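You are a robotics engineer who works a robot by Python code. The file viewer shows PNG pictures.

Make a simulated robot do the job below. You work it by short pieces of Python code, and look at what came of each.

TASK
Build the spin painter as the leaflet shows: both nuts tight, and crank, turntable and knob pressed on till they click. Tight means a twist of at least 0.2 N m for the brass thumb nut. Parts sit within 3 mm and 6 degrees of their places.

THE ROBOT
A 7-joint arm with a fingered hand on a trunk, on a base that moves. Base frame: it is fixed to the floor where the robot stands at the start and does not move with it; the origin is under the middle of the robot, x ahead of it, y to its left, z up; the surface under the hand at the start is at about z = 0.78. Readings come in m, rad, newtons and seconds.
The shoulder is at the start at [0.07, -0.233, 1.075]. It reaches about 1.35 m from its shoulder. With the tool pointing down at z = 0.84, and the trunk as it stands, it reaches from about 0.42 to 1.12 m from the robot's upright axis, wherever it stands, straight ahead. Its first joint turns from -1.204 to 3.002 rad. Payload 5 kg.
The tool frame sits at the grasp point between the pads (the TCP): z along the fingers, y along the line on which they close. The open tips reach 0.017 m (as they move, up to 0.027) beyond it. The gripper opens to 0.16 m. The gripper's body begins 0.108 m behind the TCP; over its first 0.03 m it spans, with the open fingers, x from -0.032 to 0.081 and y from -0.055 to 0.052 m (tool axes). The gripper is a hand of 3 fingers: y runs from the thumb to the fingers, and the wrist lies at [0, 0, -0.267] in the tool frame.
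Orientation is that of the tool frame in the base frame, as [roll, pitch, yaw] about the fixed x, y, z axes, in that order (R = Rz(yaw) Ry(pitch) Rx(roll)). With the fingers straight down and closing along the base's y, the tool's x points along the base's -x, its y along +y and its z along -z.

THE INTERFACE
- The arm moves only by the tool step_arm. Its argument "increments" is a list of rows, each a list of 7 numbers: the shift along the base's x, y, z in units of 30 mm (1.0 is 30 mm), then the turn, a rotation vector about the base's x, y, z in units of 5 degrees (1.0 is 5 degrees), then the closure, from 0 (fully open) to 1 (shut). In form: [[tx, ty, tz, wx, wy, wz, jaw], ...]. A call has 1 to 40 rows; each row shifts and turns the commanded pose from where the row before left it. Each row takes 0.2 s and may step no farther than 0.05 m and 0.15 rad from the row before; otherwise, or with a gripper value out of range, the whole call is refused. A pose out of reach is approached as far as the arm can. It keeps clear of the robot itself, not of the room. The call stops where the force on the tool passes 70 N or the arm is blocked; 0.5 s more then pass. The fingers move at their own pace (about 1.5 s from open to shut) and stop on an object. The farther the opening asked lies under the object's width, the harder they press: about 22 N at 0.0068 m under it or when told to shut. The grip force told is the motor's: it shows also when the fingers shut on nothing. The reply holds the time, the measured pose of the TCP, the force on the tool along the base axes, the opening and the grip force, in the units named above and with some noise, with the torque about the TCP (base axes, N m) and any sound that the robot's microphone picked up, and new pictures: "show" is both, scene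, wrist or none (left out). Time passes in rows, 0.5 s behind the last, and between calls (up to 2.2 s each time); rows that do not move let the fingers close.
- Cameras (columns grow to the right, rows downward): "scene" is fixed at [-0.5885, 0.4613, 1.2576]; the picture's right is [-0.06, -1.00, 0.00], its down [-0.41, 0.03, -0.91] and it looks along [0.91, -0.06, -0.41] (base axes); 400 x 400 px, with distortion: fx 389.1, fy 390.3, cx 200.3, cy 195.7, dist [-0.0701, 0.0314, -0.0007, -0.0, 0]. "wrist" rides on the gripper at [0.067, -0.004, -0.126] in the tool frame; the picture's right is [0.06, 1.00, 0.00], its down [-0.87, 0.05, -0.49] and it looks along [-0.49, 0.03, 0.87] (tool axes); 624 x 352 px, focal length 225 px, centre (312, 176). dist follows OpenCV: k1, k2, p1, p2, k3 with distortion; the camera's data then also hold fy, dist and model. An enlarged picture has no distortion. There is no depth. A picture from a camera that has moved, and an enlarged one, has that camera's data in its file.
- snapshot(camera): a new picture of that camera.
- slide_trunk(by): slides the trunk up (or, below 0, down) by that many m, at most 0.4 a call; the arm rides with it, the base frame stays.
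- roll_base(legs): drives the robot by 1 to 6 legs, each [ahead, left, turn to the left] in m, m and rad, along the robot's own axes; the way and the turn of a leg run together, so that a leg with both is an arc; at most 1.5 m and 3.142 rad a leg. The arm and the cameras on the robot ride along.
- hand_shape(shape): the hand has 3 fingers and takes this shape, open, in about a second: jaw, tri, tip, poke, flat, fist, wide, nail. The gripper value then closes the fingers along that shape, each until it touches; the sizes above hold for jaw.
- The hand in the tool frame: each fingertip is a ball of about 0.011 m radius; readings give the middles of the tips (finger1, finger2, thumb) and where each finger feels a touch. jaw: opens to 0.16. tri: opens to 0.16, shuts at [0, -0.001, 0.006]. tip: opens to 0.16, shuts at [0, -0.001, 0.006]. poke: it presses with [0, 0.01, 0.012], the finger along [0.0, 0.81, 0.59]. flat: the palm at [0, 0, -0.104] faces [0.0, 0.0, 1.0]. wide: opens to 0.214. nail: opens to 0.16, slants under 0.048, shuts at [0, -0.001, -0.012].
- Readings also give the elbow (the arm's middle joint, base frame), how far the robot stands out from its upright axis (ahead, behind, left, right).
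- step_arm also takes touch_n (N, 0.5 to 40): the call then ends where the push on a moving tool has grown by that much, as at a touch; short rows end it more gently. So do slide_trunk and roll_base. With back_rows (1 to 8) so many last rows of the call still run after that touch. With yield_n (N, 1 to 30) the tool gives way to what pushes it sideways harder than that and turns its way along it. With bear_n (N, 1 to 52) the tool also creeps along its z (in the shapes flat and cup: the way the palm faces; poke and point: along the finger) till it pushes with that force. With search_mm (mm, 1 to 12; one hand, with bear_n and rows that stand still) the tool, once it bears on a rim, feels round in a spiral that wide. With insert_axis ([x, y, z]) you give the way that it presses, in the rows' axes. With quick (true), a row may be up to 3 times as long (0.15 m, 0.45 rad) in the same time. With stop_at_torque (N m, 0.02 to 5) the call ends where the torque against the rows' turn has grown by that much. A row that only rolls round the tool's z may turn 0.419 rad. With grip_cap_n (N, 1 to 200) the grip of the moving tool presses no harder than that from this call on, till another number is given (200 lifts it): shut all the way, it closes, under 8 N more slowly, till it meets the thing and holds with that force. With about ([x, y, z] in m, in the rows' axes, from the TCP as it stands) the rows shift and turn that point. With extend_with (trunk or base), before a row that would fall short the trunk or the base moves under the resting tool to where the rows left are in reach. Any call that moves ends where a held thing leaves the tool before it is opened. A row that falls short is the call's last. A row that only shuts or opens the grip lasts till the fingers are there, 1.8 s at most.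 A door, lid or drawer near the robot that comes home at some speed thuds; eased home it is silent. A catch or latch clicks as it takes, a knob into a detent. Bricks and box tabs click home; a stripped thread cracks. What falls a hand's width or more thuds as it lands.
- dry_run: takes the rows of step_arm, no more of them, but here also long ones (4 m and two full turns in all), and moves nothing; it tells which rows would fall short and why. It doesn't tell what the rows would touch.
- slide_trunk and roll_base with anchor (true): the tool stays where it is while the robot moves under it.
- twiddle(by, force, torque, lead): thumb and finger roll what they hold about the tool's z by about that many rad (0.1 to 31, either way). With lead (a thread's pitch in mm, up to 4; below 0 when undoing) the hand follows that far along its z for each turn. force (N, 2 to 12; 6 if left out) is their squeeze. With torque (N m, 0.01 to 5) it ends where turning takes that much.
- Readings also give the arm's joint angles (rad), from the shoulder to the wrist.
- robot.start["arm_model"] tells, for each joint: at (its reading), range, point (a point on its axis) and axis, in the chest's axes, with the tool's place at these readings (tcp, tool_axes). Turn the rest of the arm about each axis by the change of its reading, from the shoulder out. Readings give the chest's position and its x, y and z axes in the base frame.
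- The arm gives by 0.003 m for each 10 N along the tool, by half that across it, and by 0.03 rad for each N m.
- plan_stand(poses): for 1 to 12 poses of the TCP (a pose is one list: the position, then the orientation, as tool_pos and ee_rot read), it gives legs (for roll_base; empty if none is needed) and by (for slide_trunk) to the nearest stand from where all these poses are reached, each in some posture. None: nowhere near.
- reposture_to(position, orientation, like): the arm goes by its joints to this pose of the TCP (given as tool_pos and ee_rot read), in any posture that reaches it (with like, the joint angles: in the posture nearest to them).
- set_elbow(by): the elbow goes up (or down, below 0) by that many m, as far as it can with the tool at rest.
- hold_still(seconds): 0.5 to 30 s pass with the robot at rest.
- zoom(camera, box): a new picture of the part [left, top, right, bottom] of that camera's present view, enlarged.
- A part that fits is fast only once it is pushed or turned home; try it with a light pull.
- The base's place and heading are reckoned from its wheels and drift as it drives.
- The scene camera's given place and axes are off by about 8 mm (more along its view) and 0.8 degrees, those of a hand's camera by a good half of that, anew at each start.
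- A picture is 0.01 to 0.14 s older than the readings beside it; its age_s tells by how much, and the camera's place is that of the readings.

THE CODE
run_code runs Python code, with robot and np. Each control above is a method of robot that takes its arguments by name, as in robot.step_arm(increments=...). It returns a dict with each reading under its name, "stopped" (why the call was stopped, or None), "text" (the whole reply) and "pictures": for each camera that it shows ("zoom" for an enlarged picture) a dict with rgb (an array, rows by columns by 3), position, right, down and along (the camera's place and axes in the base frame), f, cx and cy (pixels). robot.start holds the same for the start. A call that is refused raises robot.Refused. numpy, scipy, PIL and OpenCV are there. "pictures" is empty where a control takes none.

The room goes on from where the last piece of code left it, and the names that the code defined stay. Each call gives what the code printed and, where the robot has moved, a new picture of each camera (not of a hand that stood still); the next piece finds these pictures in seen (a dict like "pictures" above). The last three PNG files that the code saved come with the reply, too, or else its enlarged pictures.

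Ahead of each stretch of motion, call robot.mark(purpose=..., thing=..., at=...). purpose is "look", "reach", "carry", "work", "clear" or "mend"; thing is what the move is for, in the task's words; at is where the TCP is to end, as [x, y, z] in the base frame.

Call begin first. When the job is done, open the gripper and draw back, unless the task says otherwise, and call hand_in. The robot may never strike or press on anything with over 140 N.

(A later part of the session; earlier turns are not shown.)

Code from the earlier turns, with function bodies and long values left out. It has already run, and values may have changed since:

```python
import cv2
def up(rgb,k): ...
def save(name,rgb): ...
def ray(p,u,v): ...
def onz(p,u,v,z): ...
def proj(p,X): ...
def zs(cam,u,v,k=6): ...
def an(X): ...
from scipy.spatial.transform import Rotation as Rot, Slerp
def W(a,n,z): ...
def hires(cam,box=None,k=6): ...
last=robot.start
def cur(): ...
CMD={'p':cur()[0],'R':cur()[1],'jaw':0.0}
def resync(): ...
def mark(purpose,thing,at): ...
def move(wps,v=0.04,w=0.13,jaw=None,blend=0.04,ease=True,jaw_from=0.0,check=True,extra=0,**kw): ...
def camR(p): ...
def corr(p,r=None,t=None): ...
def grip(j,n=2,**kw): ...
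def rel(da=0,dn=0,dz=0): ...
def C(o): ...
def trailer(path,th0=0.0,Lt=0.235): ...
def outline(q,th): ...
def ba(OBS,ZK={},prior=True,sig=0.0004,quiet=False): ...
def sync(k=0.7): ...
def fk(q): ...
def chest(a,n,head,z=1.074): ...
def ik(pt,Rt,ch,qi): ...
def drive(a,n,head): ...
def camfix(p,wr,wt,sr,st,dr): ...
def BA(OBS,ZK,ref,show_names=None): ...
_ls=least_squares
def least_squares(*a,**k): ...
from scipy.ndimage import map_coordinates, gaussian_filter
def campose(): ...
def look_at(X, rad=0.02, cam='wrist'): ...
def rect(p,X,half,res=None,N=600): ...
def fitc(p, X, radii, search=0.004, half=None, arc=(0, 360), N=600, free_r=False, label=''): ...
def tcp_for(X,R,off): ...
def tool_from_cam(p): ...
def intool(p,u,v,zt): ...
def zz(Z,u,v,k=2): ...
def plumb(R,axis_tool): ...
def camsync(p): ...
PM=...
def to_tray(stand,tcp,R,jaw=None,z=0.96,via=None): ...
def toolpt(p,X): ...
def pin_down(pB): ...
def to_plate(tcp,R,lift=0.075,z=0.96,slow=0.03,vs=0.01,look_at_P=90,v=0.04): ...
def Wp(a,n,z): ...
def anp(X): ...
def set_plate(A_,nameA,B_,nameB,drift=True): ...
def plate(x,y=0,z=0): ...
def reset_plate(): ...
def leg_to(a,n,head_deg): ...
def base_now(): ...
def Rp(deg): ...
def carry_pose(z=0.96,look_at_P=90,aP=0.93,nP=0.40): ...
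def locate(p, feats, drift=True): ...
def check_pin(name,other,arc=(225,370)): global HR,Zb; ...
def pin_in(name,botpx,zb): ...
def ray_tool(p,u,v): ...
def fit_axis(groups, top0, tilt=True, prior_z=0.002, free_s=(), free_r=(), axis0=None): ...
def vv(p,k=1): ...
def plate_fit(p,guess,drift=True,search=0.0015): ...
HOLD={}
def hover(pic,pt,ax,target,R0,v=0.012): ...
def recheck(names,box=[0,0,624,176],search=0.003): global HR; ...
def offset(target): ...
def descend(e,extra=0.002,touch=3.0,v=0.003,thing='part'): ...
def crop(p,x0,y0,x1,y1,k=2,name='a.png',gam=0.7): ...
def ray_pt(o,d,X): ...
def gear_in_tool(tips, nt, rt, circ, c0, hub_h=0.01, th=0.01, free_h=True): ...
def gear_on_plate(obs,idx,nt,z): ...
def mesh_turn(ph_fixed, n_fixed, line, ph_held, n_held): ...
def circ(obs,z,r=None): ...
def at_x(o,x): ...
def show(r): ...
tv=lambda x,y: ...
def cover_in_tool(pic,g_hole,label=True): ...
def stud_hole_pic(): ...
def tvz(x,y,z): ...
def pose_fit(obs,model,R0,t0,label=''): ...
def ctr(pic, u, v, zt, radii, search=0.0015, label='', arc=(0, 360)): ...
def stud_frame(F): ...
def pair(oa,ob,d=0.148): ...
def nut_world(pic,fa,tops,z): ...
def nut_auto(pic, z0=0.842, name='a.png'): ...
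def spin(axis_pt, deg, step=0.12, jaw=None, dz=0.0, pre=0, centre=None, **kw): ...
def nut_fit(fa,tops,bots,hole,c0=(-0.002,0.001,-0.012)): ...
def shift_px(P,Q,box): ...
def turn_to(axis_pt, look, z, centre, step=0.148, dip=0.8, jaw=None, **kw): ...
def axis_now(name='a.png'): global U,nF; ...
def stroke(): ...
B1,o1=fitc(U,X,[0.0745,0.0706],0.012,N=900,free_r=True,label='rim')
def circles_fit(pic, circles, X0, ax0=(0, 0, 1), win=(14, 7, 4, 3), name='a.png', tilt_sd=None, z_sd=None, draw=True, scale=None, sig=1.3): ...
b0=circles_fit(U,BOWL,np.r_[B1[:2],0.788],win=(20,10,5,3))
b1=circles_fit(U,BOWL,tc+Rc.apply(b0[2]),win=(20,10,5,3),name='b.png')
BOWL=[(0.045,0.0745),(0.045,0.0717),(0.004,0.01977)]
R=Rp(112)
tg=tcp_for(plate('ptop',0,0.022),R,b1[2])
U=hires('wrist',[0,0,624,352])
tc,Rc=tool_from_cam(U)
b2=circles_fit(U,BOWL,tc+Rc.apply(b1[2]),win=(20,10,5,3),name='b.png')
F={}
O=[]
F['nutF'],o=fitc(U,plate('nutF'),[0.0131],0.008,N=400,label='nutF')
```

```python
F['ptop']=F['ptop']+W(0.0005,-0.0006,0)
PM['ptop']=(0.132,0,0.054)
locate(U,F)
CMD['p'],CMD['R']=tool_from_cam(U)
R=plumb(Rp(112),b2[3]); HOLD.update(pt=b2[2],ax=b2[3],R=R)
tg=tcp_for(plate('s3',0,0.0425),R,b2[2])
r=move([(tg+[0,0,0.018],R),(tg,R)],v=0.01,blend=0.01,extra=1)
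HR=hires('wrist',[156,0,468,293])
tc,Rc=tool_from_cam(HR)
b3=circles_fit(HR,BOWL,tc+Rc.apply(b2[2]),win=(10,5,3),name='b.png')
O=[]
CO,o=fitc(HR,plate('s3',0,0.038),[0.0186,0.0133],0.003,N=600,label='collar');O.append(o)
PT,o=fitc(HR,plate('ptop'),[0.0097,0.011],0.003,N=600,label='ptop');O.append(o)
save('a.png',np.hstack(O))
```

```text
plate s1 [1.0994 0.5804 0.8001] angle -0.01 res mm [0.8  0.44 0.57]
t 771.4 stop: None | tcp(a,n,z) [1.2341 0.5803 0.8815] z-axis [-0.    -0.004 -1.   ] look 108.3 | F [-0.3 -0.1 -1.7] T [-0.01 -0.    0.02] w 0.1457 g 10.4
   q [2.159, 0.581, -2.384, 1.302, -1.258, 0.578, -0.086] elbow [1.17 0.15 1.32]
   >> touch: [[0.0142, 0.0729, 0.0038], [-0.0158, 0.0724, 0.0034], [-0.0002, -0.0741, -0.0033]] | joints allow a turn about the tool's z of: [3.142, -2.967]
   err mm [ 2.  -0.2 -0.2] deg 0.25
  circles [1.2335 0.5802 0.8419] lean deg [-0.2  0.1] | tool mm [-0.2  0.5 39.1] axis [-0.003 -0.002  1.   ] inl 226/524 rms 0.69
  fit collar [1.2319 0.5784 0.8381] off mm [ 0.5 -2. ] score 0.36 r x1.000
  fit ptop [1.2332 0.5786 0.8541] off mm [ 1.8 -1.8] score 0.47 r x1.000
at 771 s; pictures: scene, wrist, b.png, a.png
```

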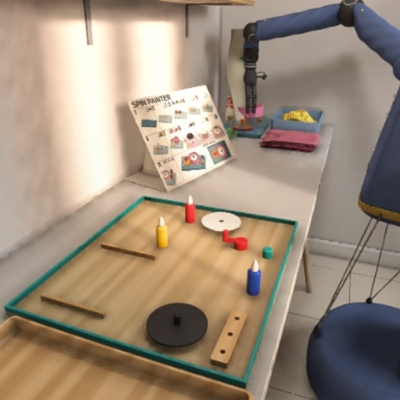

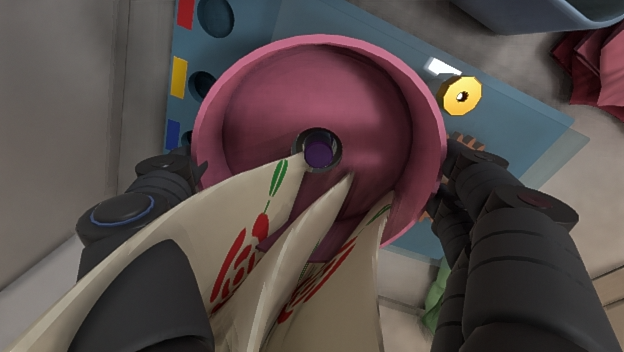

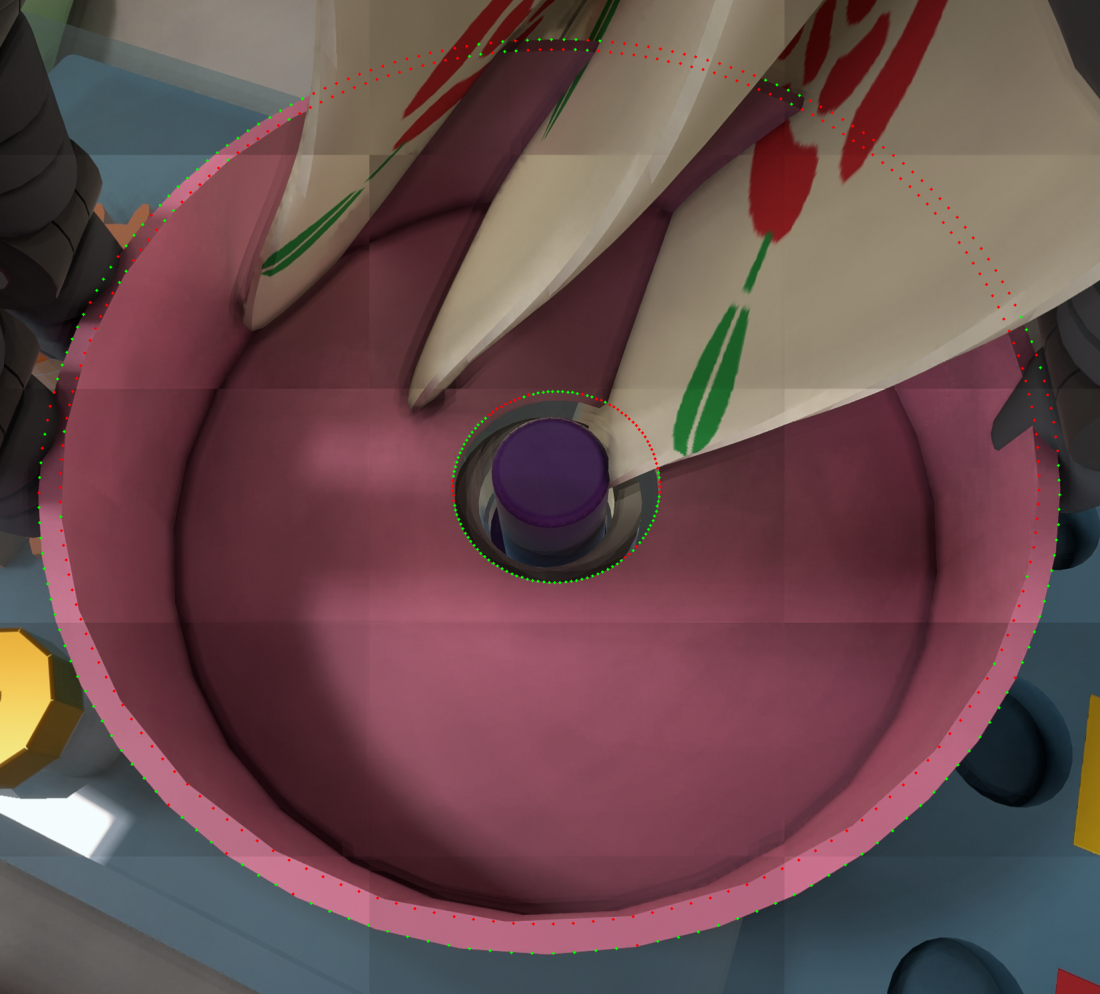

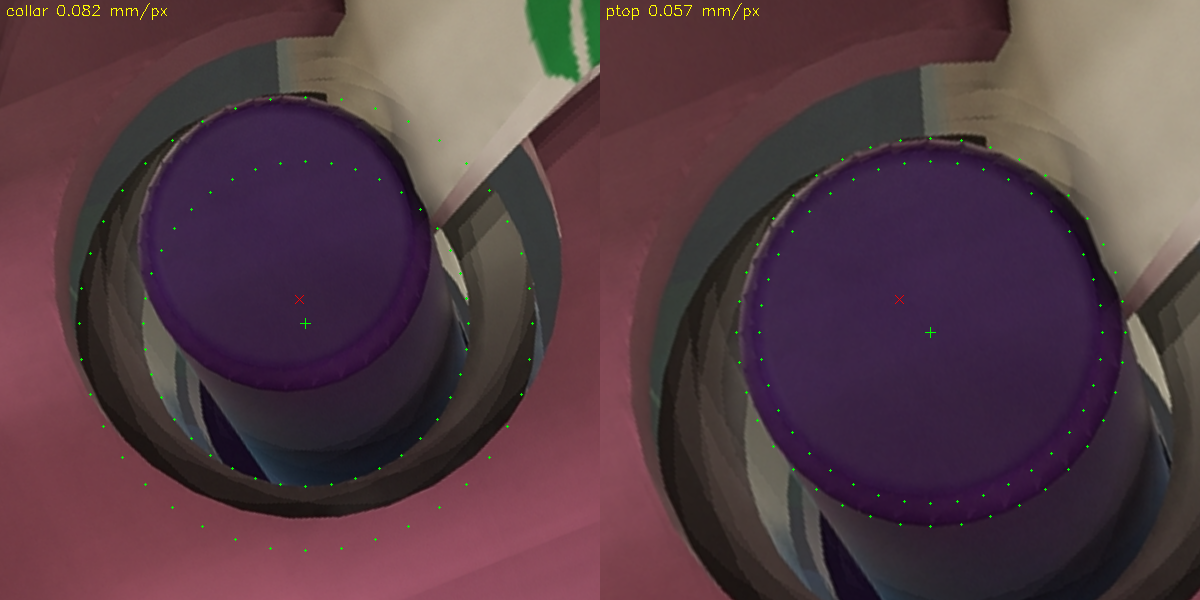

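```python
HOLD['pt']=b3[2]
e=offset(np.r_[CO[:2],0.8268])
r=descend(e,extra=0.002,touch=3.0,v=0.003,thing='pink bowl')
HR=hires('wrist',[156,0,468,293])
tc,Rc=tool_from_cam(HR)
b4=circles_fit(HR,BOWL,tc+Rc.apply(b3[2]),win=(14,8,5,3),name='b.png')
```

```text
off mm [ -1.6  -1.7 -15.1] lean deg [0.2 0.1]
t 773.6 stop: stopped in row 7: the force on the tool changed by as much as was asked; the commanded pose now lies on the row's line, as far along as the tool got | tcp(a,n,z) [1.2317 0.5788 0.866 ] z-axis [ 0.001 -0.002 -1.   ] look 108.3 | F [0.6 0.1 0.5] T [ 0.03 -0.02 -0.01] w 0.1457 g 10.4
   q [2.143, 0.593, -2.375, 1.318, -1.246, 0.557, -0.072] elbow [1.17 0.15 1.32]
   >> touch: [[0.014, 0.0734, 0.0038], [-0.0151, 0.073, 0.0028], [-0.0001, -0.0746, -0.0029]] | joints allow a turn about the tool's z of: [3.142, -2.967] | stopped in row 7: the force on the tool changed by as much as was asked; the commanded pose now lies on the row's line, as far along as the tool got
   err mm [-0.7  0.2  2.1] deg 0.18
   went down mm 15.0 of 15.1
  circles [1.2328 0.5794 0.8272] lean deg [ 0.1 -0.2] | tool mm [-0.4  0.7 38.8] axis [-0.006  0.     1.   ] inl 218/524 rms 0.67
at 774 s; pictures: scene, wrist, b.png
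```

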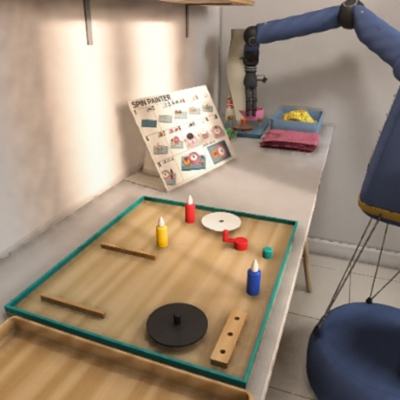

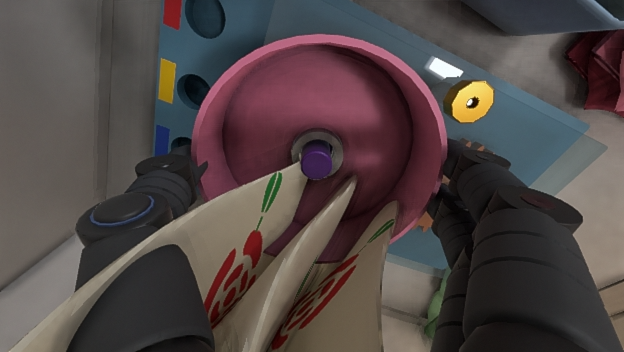

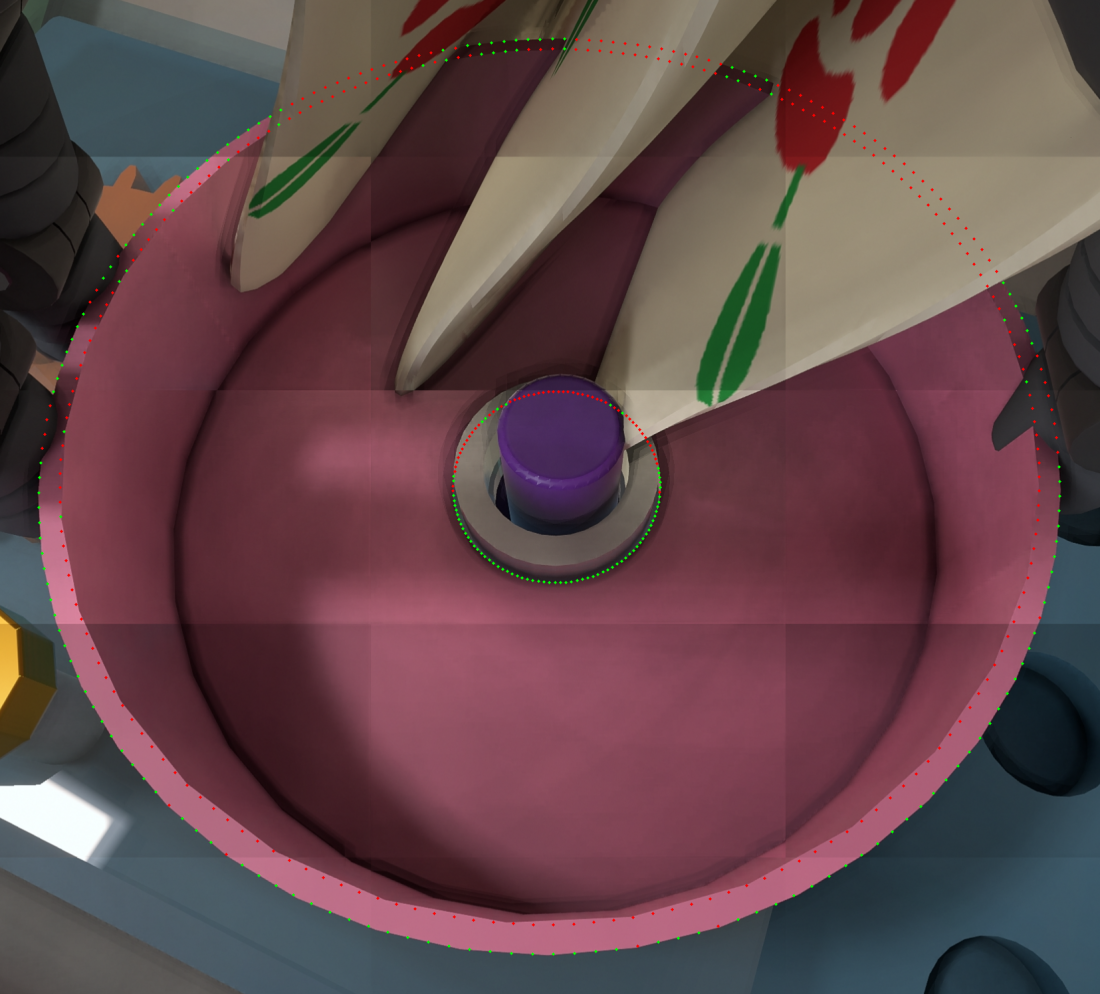

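```python
cp,cR=carry_pose(0.96,75)
mark('clear','pink bowl',cp)
r=grip(0.0,2)
r=move([(rel(0,0,0.075),None),(cp,cR)],blend=0.05,jaw=0.6,jaw_from=0.35)
CK=np.array([0.033-0.005,0.362+0.001])
mark('reach','red crank',Wp(*CK,0.808))
drive(0.30,-0.18,105)
tg=Wp(CK[0],CK[1],0.865)
r=move([(np.r_[(CMD['p']*0.35+tg*0.65)[:2],0.925],Rp(102)),(tg,Rp(102))],blend=0.06,extra=1)
U=hires('wrist',[156,0,468,293])
save('a.png',cv2.resize(U['rgb'][::-1,::-1],(1248,1172),interpolation=cv2.INTER_AREA))
save('b.png',up(zs('scene',250,115,6)['rgb'],2))
```

```text
t 775.7 stop: None | tcp(a,n,z) [1.2314 0.5783 0.8658] z-axis [ 0.002 -0.004 -1.   ] look 108.3 | F [0.5 0.6 0.1] T [ 0.    0.01 -0.01] w 0.1599 g 0.0
   q [2.143, 0.593, -2.375, 1.319, -1.246, 0.557, -0.072] elbow [1.18 0.15 1.32]
   >> mean force: [0.17, -0.19, 0.04] | joints allow a turn about the tool's z of: [3.142, -2.967]
t 777.8 stop: stopped in row 5: the arm was blocked (forearm on something outside); the commanded pose is now the measured one | tcp(a,n,z) [1.1956 0.5439 0.9253] z-axis [ 0.001 -0.015 -1.   ] look 104.1 | F [ 0.6  0.4 -0.1] T [ 0.03  0.01 -0.02] w 0.0839 g 0.0
   q [2.241, 0.627, -2.339, 1.438, -1.332, 0.562, 0.047] elbow [1.18 0.11 1.35]
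   >> joints allow a turn about the tool's z of: [2.967, -3.142] | the forearm leant on something, up to 54 N | hardest press of base, trunk or arm so far: 42 N | stops so far: 1 | stopped in row 5: the arm was blocked (forearm on something outside); the commanded pose is now the measured one
   err mm [313.2 186.4 -34.7] deg 32.4
t 781.7 stop: stopped in leg 1: the robot was blocked (the scanner: something stands in an arm's way); the commanded pose is now the measured one | tcp(a,n,z) [1.0455 0.6277 0.9261] z-axis [ 0.005 -0.016 -1.   ] look 111.9 | F [ 0.2 -0.   0.1] T [ 0.01  0.   -0.02] w 0.0639 g 0.0
   q [2.239, 0.625, -2.339, 1.438, -1.332, 0.562, 0.045] elbow [1.09 0.2  1.35]
   >> hardest press of base, trunk or arm so far: 42 N | stops so far: 2 | stopped in leg 1: the robot was blocked (the scanner: something stands in an arm's way); the commanded pose is now the measured one
   base [ 0.4487 -0.114 ] 76.1
DRY: 29 would fall short: row 26, 27, 28 (row 26: joint 2 at its end (1 is at the shoulder); short by 0.027 m and 0.0 rad; no clear posture reaches the last pose from here; it does with the base 0.0 m ahead and 0.1 to the left; it does with the tool turned by [0.07, 0.244, 0.0] rad about the base axes; with extend_with the robot looks for a place from which the rows are in reach)
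fingertips at the last pose, as now bent (base frame): [[0.161, 0.32, 0.857], [0.169, 0.349, 0.858], [0.248, 0.31, 0.859]]
Traceback (most recent call last):
  File "code195", line 9, in <module>
    r=move([(np.r_[(CMD['p']*0.35+tg*0.65)[:2],0.925],Rp(102)),(tg,Rp(102))],blend=0.06,extra=1)
  File "code11", line 9, in move
    raise RuntimeError('not in reach')
RuntimeError: not in reach
at 782 s; hardest press of base, trunk or arm so far: 42 N; pictures: scene, wrist
```

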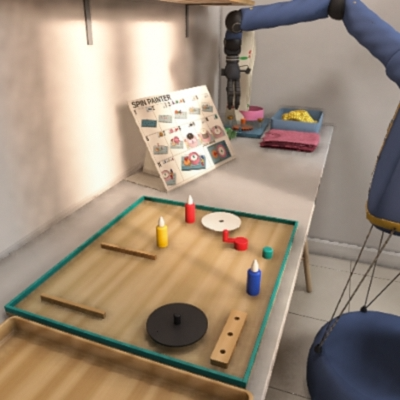

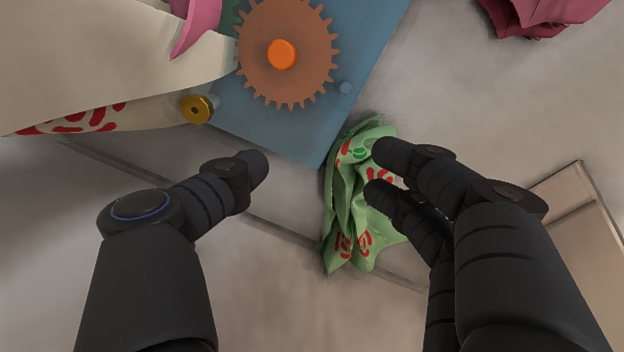

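```python
S=hires('scene',[150,0,350,150]); save('a.png',S['rgb']); print(S['rgb'].shape)
print(last['text'])
print('true tcp',anp(cur()[0]),'elbow',anp(last['elbow']))
U=hires('wrist',[0,0,624,352])
save('b.png',cv2.resize(U['rgb'][::-1,::-1],(1400,790),interpolation=cv2.INTER_AREA))
```

```text
(900, 1200, 3)
t: 781.7
tool_pos: [1.2117, 0.1376, 0.9261]
ee_rot: [3.14, -0.017, -1.616]
ft_force: [0.2, -0.1, 0.1]
ft_torque: [0.01, 0.0, -0.02]
gripper_width: 0.0639
grasp_force: 0.0
shape: tip
fingertips: [[0.0148, 0.0421, 0.0066], [-0.0151, 0.0426, 0.0059], [-0.0001, -0.0433, 0.0047]]
joint angles: [2.239, 0.625, -2.339, 1.438, -1.332, 0.562, 0.045]
elbow: [1.0693, -0.2703, 1.3499]
trunk travel left (down, up): [-0.467, 0.473]
robot x, y, heading: [0.361, -0.2898, 0.901]
stands out: [0.929, 0.28, 0.28, 0.647]
chest position: [0.3693, -0.2916, 1.0769]
chest axes: [[0.6191, 0.7853, -0.0048], [-0.7853, 0.6191, 0.0043], [0.0063, 0.0011, 1.0]]
hardest press of base, trunk or arm so far: 42 N
stops so far: 2
stopped in leg 1: the robot was blocked (the scanner: something stands in an arm's way); the commanded pose is now the measured one
true tcp [1.001  0.6785 0.9261] elbow [1.0698 0.252  1.3499]
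at 782 s; hardest press of base, trunk or arm so far: 42 N; pictures: a.png, b.png
```

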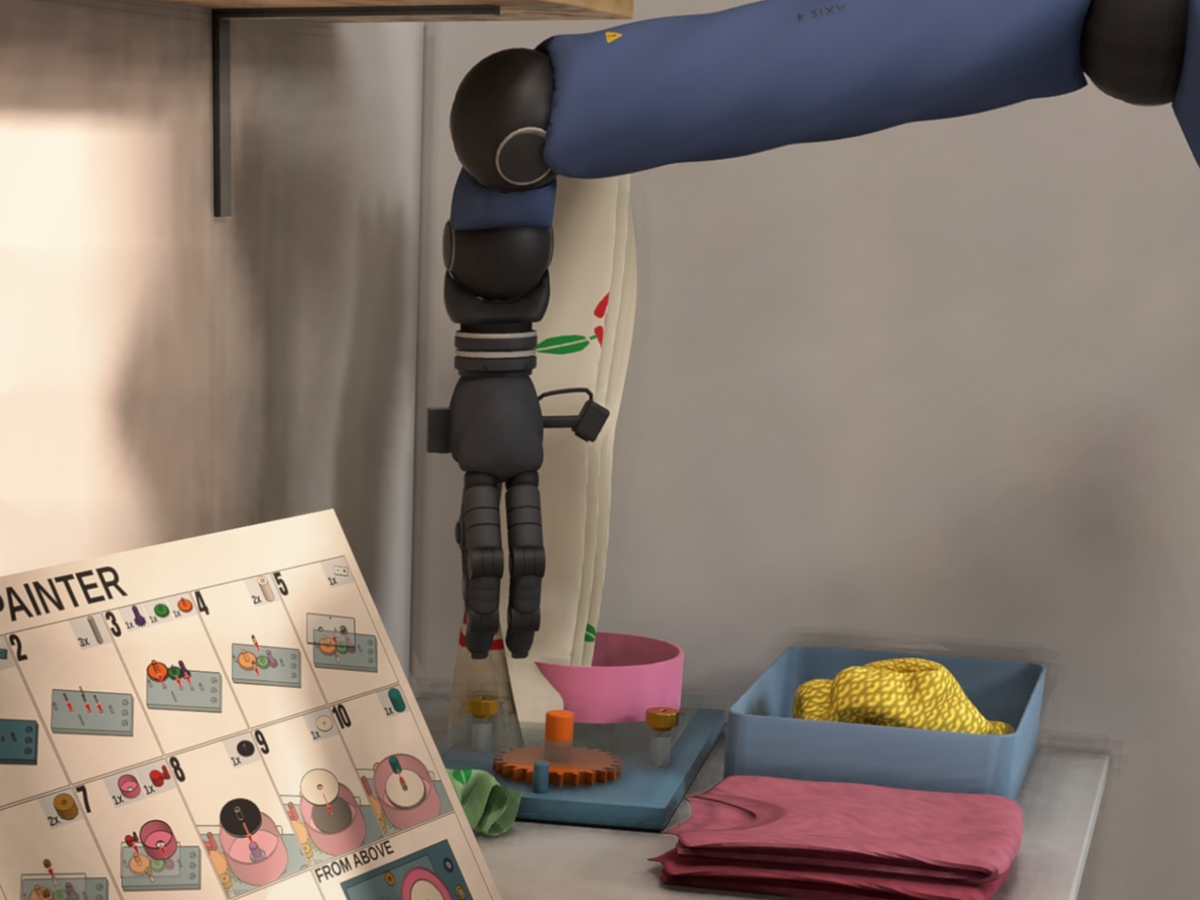

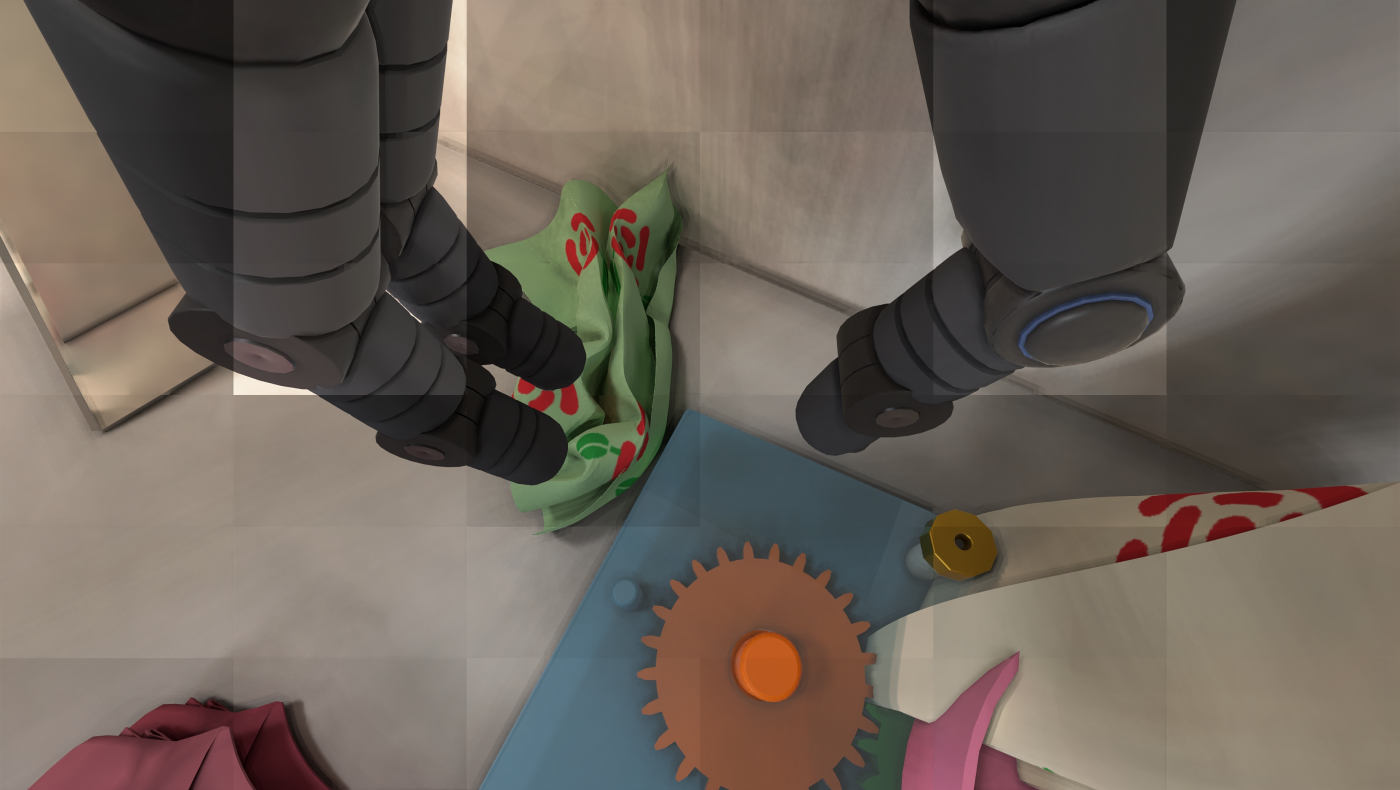

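```python
print(robot.start['arm_model'])
def rayan(p,u,v):
    o,d=ray(p,u,v); return an(o),an(d)
for nm,uv in dict(corner=(632,20),roomcorner=(424,24),brtop=(214,12),brbot=(214,215),brend=(500,14),brend2=(500,5),wball=(503,115),wtop=(510,48),sleeve=(632,22)).items():
    o,d=rayan(S,*uv); print(nm,'at a=1.373',(o+d*(1.373-o[0])/d[0]).round(3),'at n=0.80',(o+d*(0.80-o[1])/d[1]).round(3),'at a=1.0',(o+d*(1.0-o[0])/d[0]).round(3))
# wall line from the wrist picture
f=lambda u,v:(U,3743-u*3744/1400,2111-v*2112/790)
for uv in [(450,145),(700,245),(860,312),(1200,460)]:
    print(anp(onz(*C(f(*uv)),0.78)))
S2=hires('scene',[0,0,270,60]); save('a.png',S2['rgb'][:, :1400] if False else cv2.resize(S2['rgb'],None,fx=1400/S2['rgb'].shape[1],fy=1400/S2['rgb'].shape[1],interpolation=cv2.INTER_AREA)); print(S2['rgb'].shape)
save('b.png',up(zs('scene',235,33,6)['rgb'],3))
```

```text
{'at': [2.37469, -0.28065, -1.46381, 1.50639, -1.46049, 0.77109, 1.87518], 'range': [[-1.15192, 2.96706], [-0.40143, 2.56563], [-2.56563, 2.56563], [0.03491, 2.51327], [-1.46608, 1.46608], [-2.00713, 2.00713], [-3.00197, 3.00197]], 'point': [[0.0665, -0.1456, 0.0007], [0.0665, -0.2335, 0.0007], [0.1784, -0.1869, 0.1176], [0.4295, -0.0421, 0.3858], [0.36, 0.378, 0.3783], [0.423, 0.3977, 0.3111], [0.4233, 0.3977, 0.2561]], 'axis': [[0.0, -1.0, -0.0003], [0.7224, 0.0002, -0.6915], [0.6645, 0.2768, 0.6942], [-0.6978, -0.1029, 0.7089], [0.6803, 0.2148, 0.7008], [-0.2998, 0.954, -0.0014], [0.0055, 0.0003, -1.0]], 'slides': [False, False, False, False, False, False, False], 'tcp': [0.4245, 0.3978, 0.0444], 'tool_axes': [[-1.0, -0.0001, -0.0055], [-0.0001, 1.0, 0.0003], [0.0055, 0.0003, -1.0]]}
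corner at a=1.373 [1.373 0.683 1.332] at n=0.80 [1.855 0.8   1.349] at a=1.0 [1.    0.593 1.319]
roomcorner at a=1.373 [1.373 0.863 1.331] at n=0.80 [1.179 0.8   1.324] at a=1.0 [1.    0.741 1.318]
brtop at a=1.373 [1.373 1.056 1.343] at n=0.80 [0.762 0.8   1.318] at a=1.0 [1.    0.9   1.328]
brbot at a=1.373 [1.373 1.059 1.179] at n=0.80 [0.757 0.8   1.202] at a=1.0 [1.    0.902 1.193]
brend at a=1.373 [1.373 0.797 1.338] at n=0.80 [1.384 0.8   1.338] at a=1.0 [1.    0.686 1.324]
brend2 at a=1.373 [1.373 0.797 1.345] at n=0.80 [1.384 0.8   1.345] at a=1.0 [1.    0.687 1.329]
wball at a=1.373 [1.373 0.791 1.261] at n=0.80 [1.403 0.8   1.261] at a=1.0 [1.    0.682 1.26 ]
wtop at a=1.373 [1.373 0.787 1.312] at n=0.80 [1.418 0.8   1.313] at a=1.0 [1.    0.678 1.303]
sleeve at a=1.373 [1.373 0.683 1.331] at n=0.80 [1.856 0.8   1.347] at a=1.0 [1.    0.593 1.318]
[0.6681 0.8556 0.78  ]
[0.9046 0.8595 0.78  ]
[1.0278 0.8591 0.78  ]
[1.235  0.8546 0.78  ]
(360, 1620, 3)
at 782 s; hardest press of base, trunk or arm so far: 42 N; pictures: a.png, b.png
```

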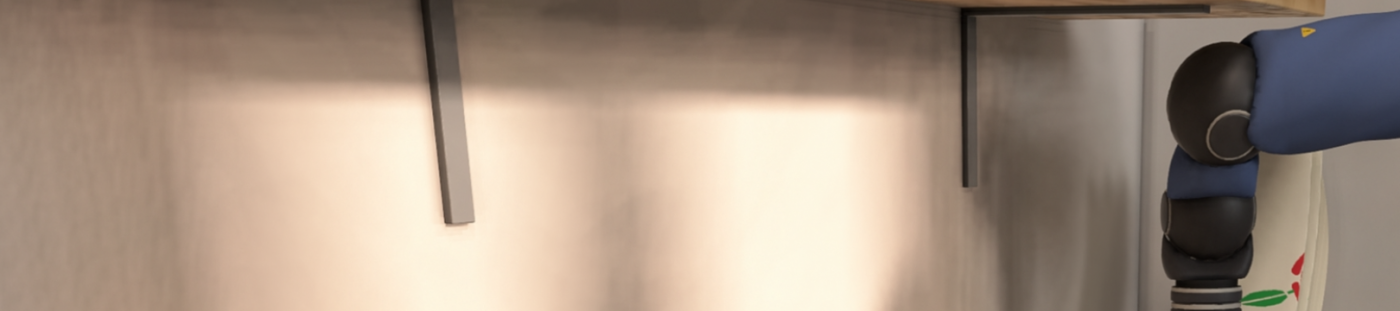

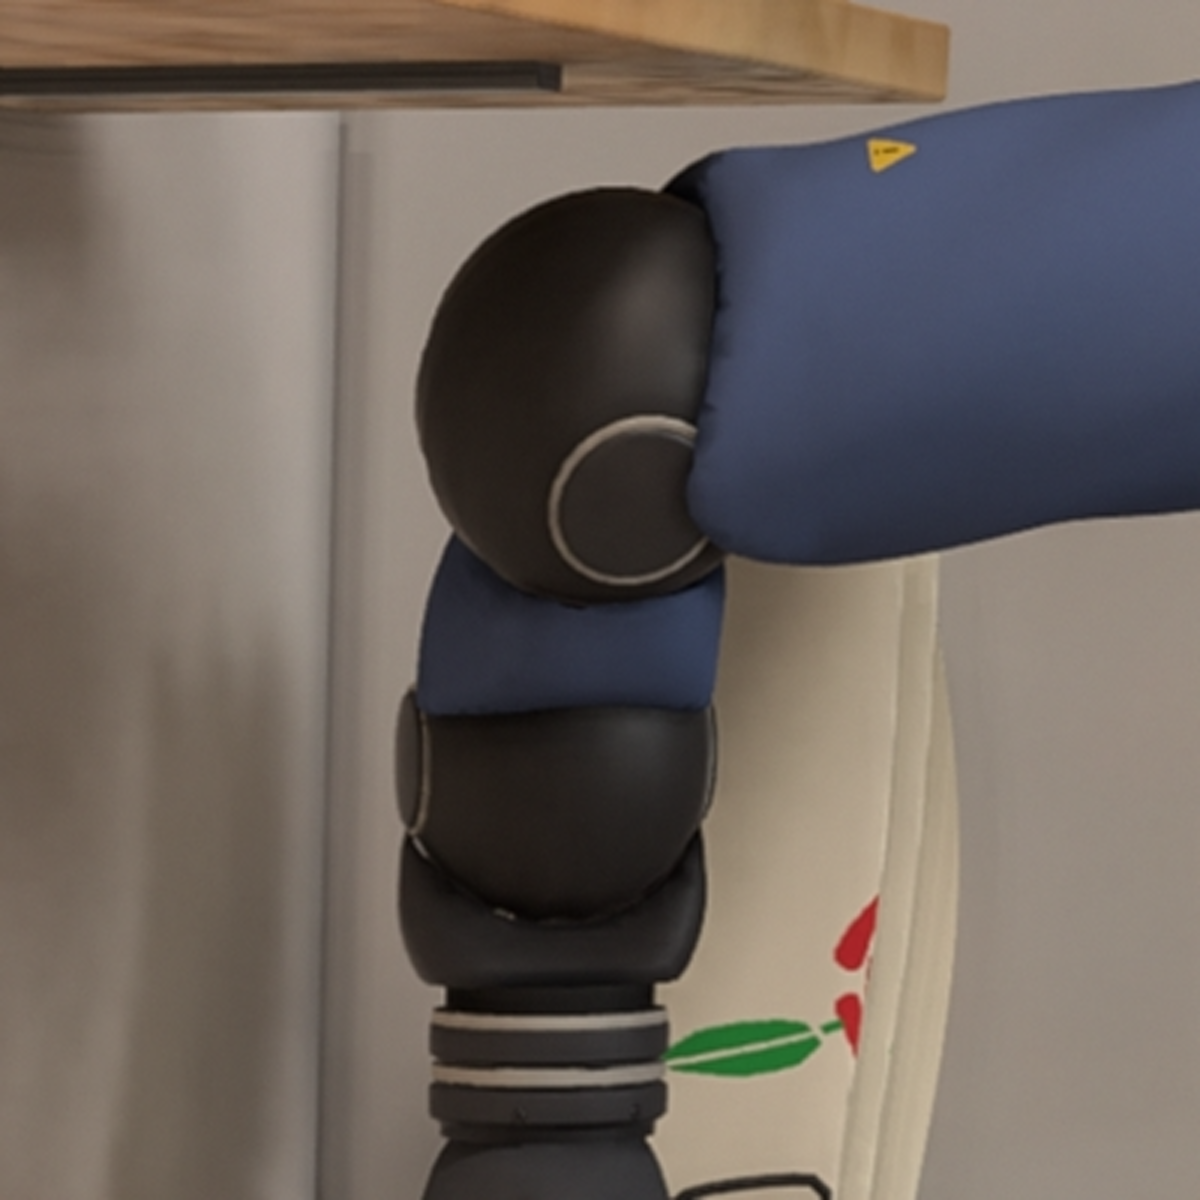

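```python
_move0=move; _drive0=drive
def move(wps,*a,**kw):
    r=_move0(wps,*a,**kw)
    if r is not None and r['stopped'] and not any(k in kw for k in ('touch_n','stop_at_torque','bear_n','search_mm')): raise RuntimeError('unplanned stop')
    if r is not None and r['stopped'] and 'blocked' in r['stopped']: raise RuntimeError('blocked')
    return r
def drive(a,n,head):
    r=_drive0(a,n,head)
    if r['stopped']: raise RuntimeError('drive stopped')
    return r
AM=robot.start['arm_model']
def joints_true(r=None):
    r=r or last; q=r['joint angles']; P=[np.array(p,float) for p in AM['point']]+[np.array(AM['tcp'],float)]; A=[np.array(x,float)/np.linalg.norm(x) for x in AM['axis']]
    for i in range(7):
        Rr=Rot.from_rotvec(A[i]*(q[i]-AM['at'][i]))
        for k in range(i+1,8): P[k]=P[i]+Rr.apply(P[k]-P[i])
        for k in range(i+1,7): A[k]=Rr.apply(A[k])
    M=np.array(r['chest axes']); return np.array([anp(np.array(r['chest position'])+p@M) for p in P])
print(joints_true().round(3))
cp,cR=carry_pose(0.96,75); print(anp(cp))
mark('mend','arm clear of the shelf',cp)
resync()
r=move([(Wp(0.995,0.63,0.905),None),(Wp(0.93,0.47,0.905),Rp(100)),(cp,cR)],blend=0.04,v=0.03)
print(joints_true().round(3))
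save('a.png',up(zs('scene',243,120,6)['rgb'],2))
```

```text
[[ 0.619 -0.059  1.077]
 [ 0.706 -0.074  1.076]
 [ 0.822  0.015  1.16 ]
 [ 1.075  0.254  1.346]
 [ 0.954  0.656  1.275]
 [ 0.999  0.679  1.195]
 [ 0.999  0.678  1.14 ]
 [ 1.     0.675  0.928]]
[0.7342 0.4319 0.96  ]
t 785.3 stop: None | tcp(a,n,z) [0.7623 0.399  0.9602] z-axis [ 0.01  -0.001 -1.   ] look 79.2 | F [-0.   0.1 -0.3] T [-0.03  0.03  0.01] w 0.0639 g 0.0
   q [2.435, 0.67, -2.08, 2.241, -1.23, 0.55, 1.44] elbow [1.08 0.12 1.42]
   >> joints allow a turn about the tool's z of: [1.571, -4.363] | hardest press of base, trunk or arm so far: 42 N | stops so far: 2
   err mm [-0.3 -0.9  0.2] deg 0.56
[[ 0.618 -0.06   1.076]
 [ 0.704 -0.075  1.076]
 [ 0.822 -0.009  1.176]
 [ 1.077  0.178  1.413]
 [ 0.717  0.38   1.309]
 [ 0.73   0.428  1.229]
 [ 0.731  0.428  1.174]
 [ 0.733  0.429  0.962]]
at 785 s; hardest press of base, trunk or arm so far: 42 N; pictures: scene, wrist, a.png
```

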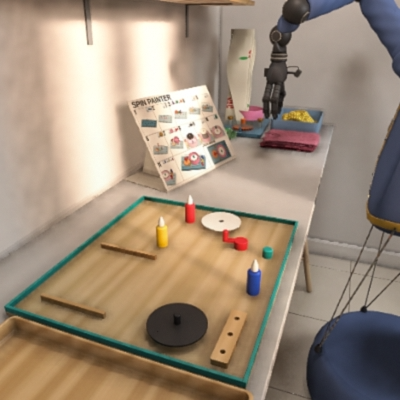

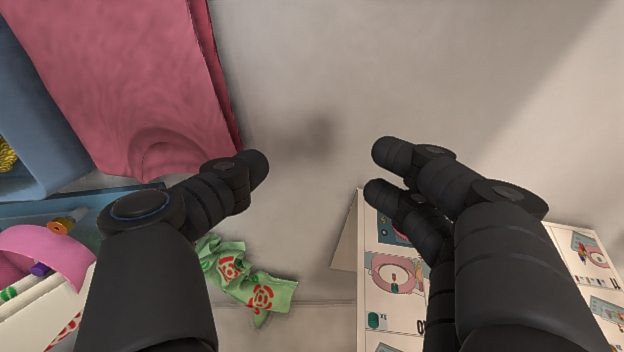

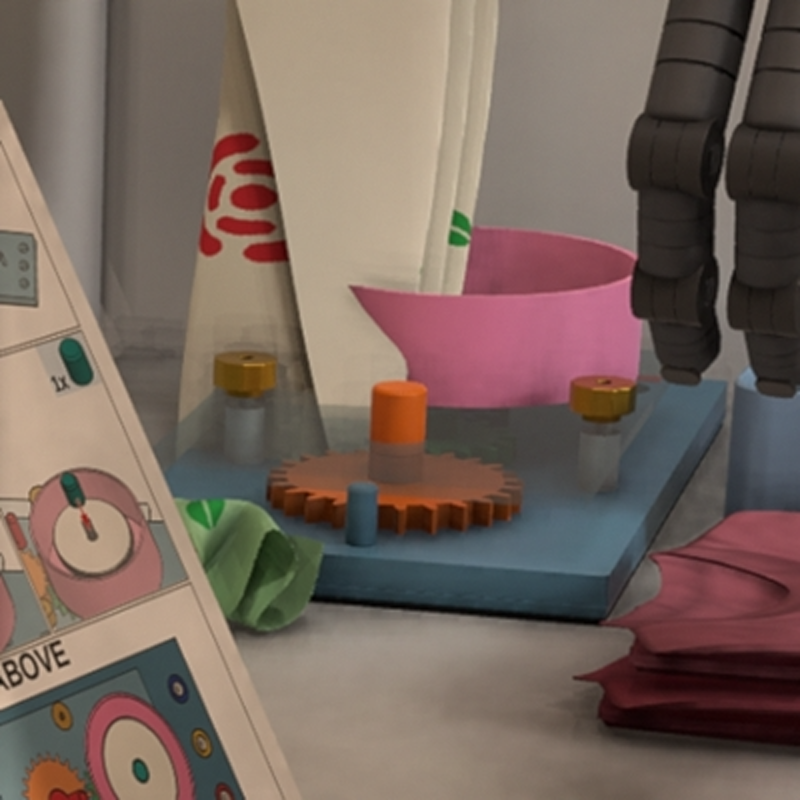

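```python
mark('reach','red crank',Wp(*CK,0.808))
drive(0.30,-0.18,105)
tg=Wp(CK[0],CK[1],0.865)
r=move([(np.r_[(CMD['p']*0.3+tg*0.7)[:2],0.92],Rp(102)),(tg,Rp(102))],blend=0.06,extra=1)
U=hires('wrist',[156,0,468,293])
save('a.png',cv2.resize(U['rgb'][::-1,::-1],(1248,1172),interpolation=cv2.INTER_AREA))
save('b.png',up(zs('scene',245,240,6)['rgb'],2))
```

```text
t 787.5 stop: None | tcp(a,n,z) [0.3554 0.4125 0.9597] z-axis [ 0.006  0.003 -1.   ] look 104.2 | F [-0.6 -0.8 -0.2] T [-0.03  0.02  0.04] w 0.0639 g 0.2
   q [2.435, 0.674, -2.08, 2.241, -1.229, 0.552, 1.438] elbow [0.76 0.3  1.42]
   >> hardest press of base, trunk or arm so far: 42 N | stops so far: 2
   base [ 0.2892 -0.1854] 101.0
t 789.9 stop: None | tcp(a,n,z) [0.0542 0.3795 0.8649] z-axis [ 0.003 -0.004 -1.   ] look 98.0 | F [-0.6 -0.1 -0.8] T [-0.03 -0.03  0.  ] w 0.0639 g 0.0
   q [2.171, 0.14, -1.934, 1.976, -1.091, 0.442, 1.888] elbow [0.46 0.4  1.38]
   >> joints allow a turn about the tool's z of: [1.047, -5.061] | hardest press of base, trunk or arm so far: 42 N | stops so far: 2
   err mm [ 0.9  0.2 -0.1] deg 0.28
at 790 s; hardest press of base, trunk or arm so far: 42 N; pictures: scene, wrist, a.png, b.png
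```

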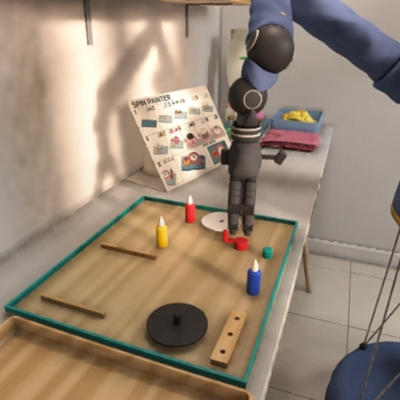

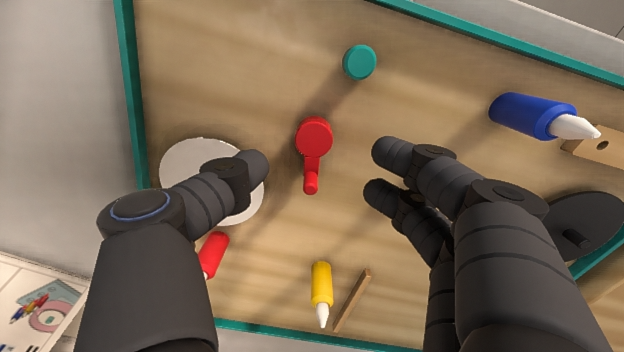

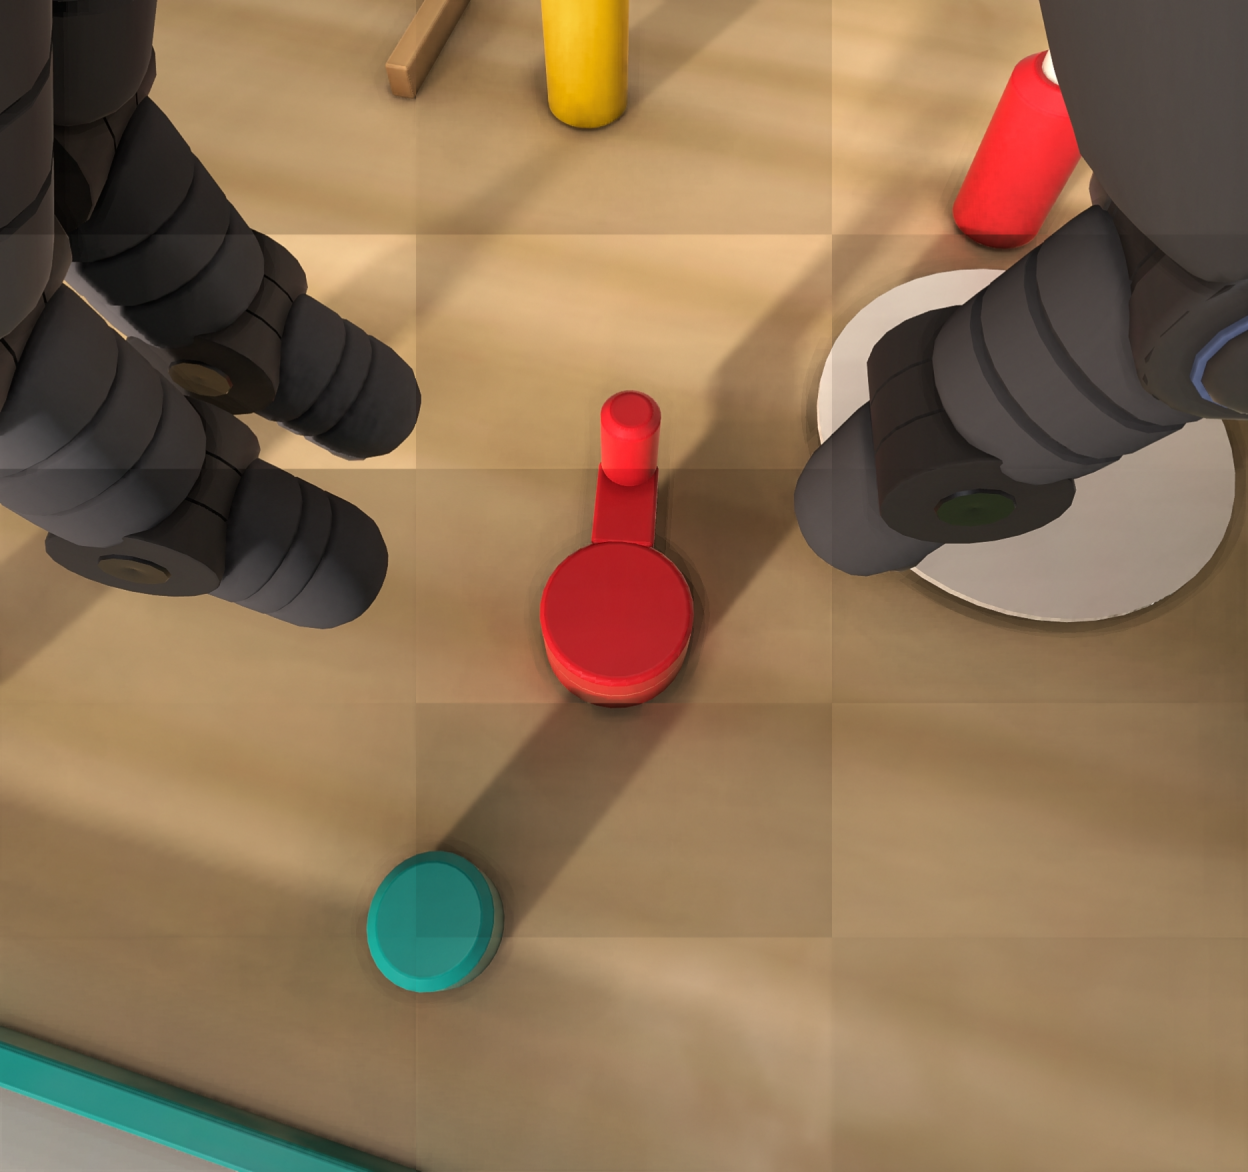

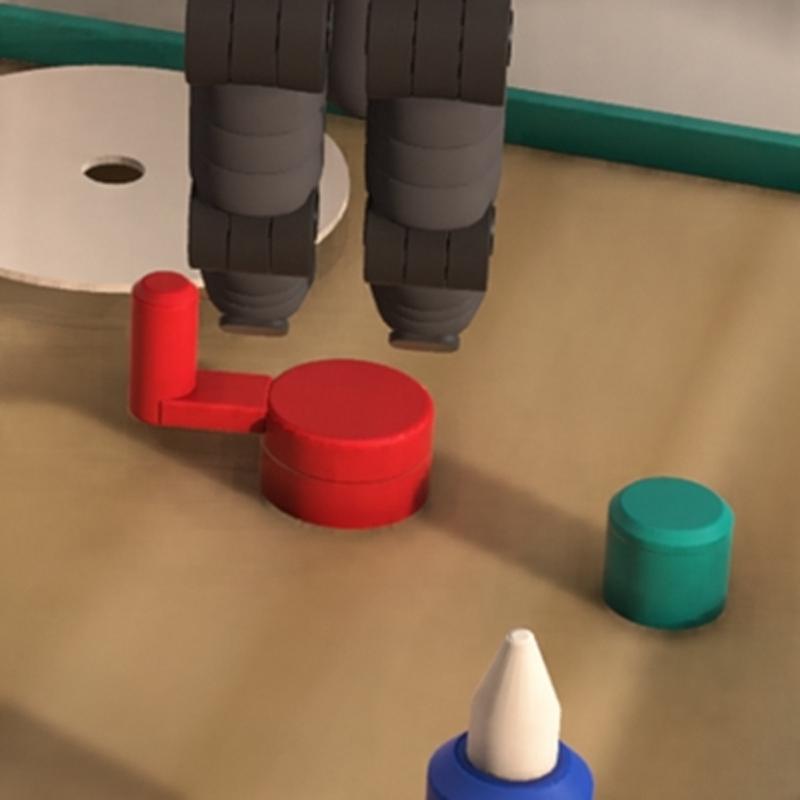

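```python
UC=U
h,w=U['rgb'].shape[:2]; f=lambda L:[(U,w-1-u*w/1248,h-1-v*h/1172) for u,v in L]
hub0=onz(*C(f([(617,612)])[0]),0.8075); han0=onz(*C(f([(631,409)])[0]),0.83); kn0=onz(*C(f([(427,921)])[0]),0.806)
O=[]
HB,o=fitc(U,hub0,[0.0148],0.002,N=450,free_r=True,label='hub');O.append(o)
HN,o=fitc(U,han0,[0.004],0.002,N=450,free_r=True,label='handle');O.append(o)
KN,o=fitc(U,kn0,[0.0092],0.002,N=450,free_r=True,label='knob');O.append(o)
save('a.png',np.hstack(O))
print('bottom edge r', [np.linalg.norm((onz(*C(q),0.788)-HB)[:2]).round(4) for q in f([(615,708),(575,696),(660,694)])])
print('seam', [[np.linalg.norm((onz(*C(q),z)-HB)[:2]).round(4) for z in (0.796,0.798,0.80)] for q in f([(615,697)])])
arm=[onz(*C(q),0.8065) for q in f([(594,543),(655,545),(601,466),(657,468)])]; print([an(x-HB).round(4) for x in arm])
d=an(HN-HB); print(d,np.degrees(np.arctan2(d[1],d[0])),np.hypot(*d[:2]))
d=an((arm[2]+arm[3])/2-HB); print(d,np.degrees(np.arctan2(d[1],d[0])))
print(anp(HB),anp(KN))
```

```text
fit hub [0.0552 0.379  0.8075] off mm [-1.   0.7] score 0.66 r x1.052
  fit handle [0.0517 0.4145 0.83  ] off mm [ 0.1 -0.2] score 0.60 r x1.144
  fit knob [0.0346 0.3149 0.806 ] off mm [0.2 0.5] score 0.66 r x1.010
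bottom edge r [np.float64(0.0161), np.float64(0.0158), np.float64(0.0167)]
seam [[np.float64(0.0158), np.float64(0.0163), np.float64(0.0168)]]
[array([-0.0073,  0.0144, -0.001 ]), array([ 0.006 ,  0.0167, -0.001 ]), array([-0.01  ,  0.0339, -0.001 ]), array([ 0.0029,  0.036 , -0.001 ])]
[-0.0035  0.0354  0.0225] 95.71825164886347 0.03560617472509131
[-0.0035  0.0349 -0.001 ] 95.79485410386388
[0.0299 0.3628 0.8075] [0.0138 0.2974 0.806 ]
at 790 s; hardest press of base, trunk or arm so far: 42 N; pictures: a.png
```

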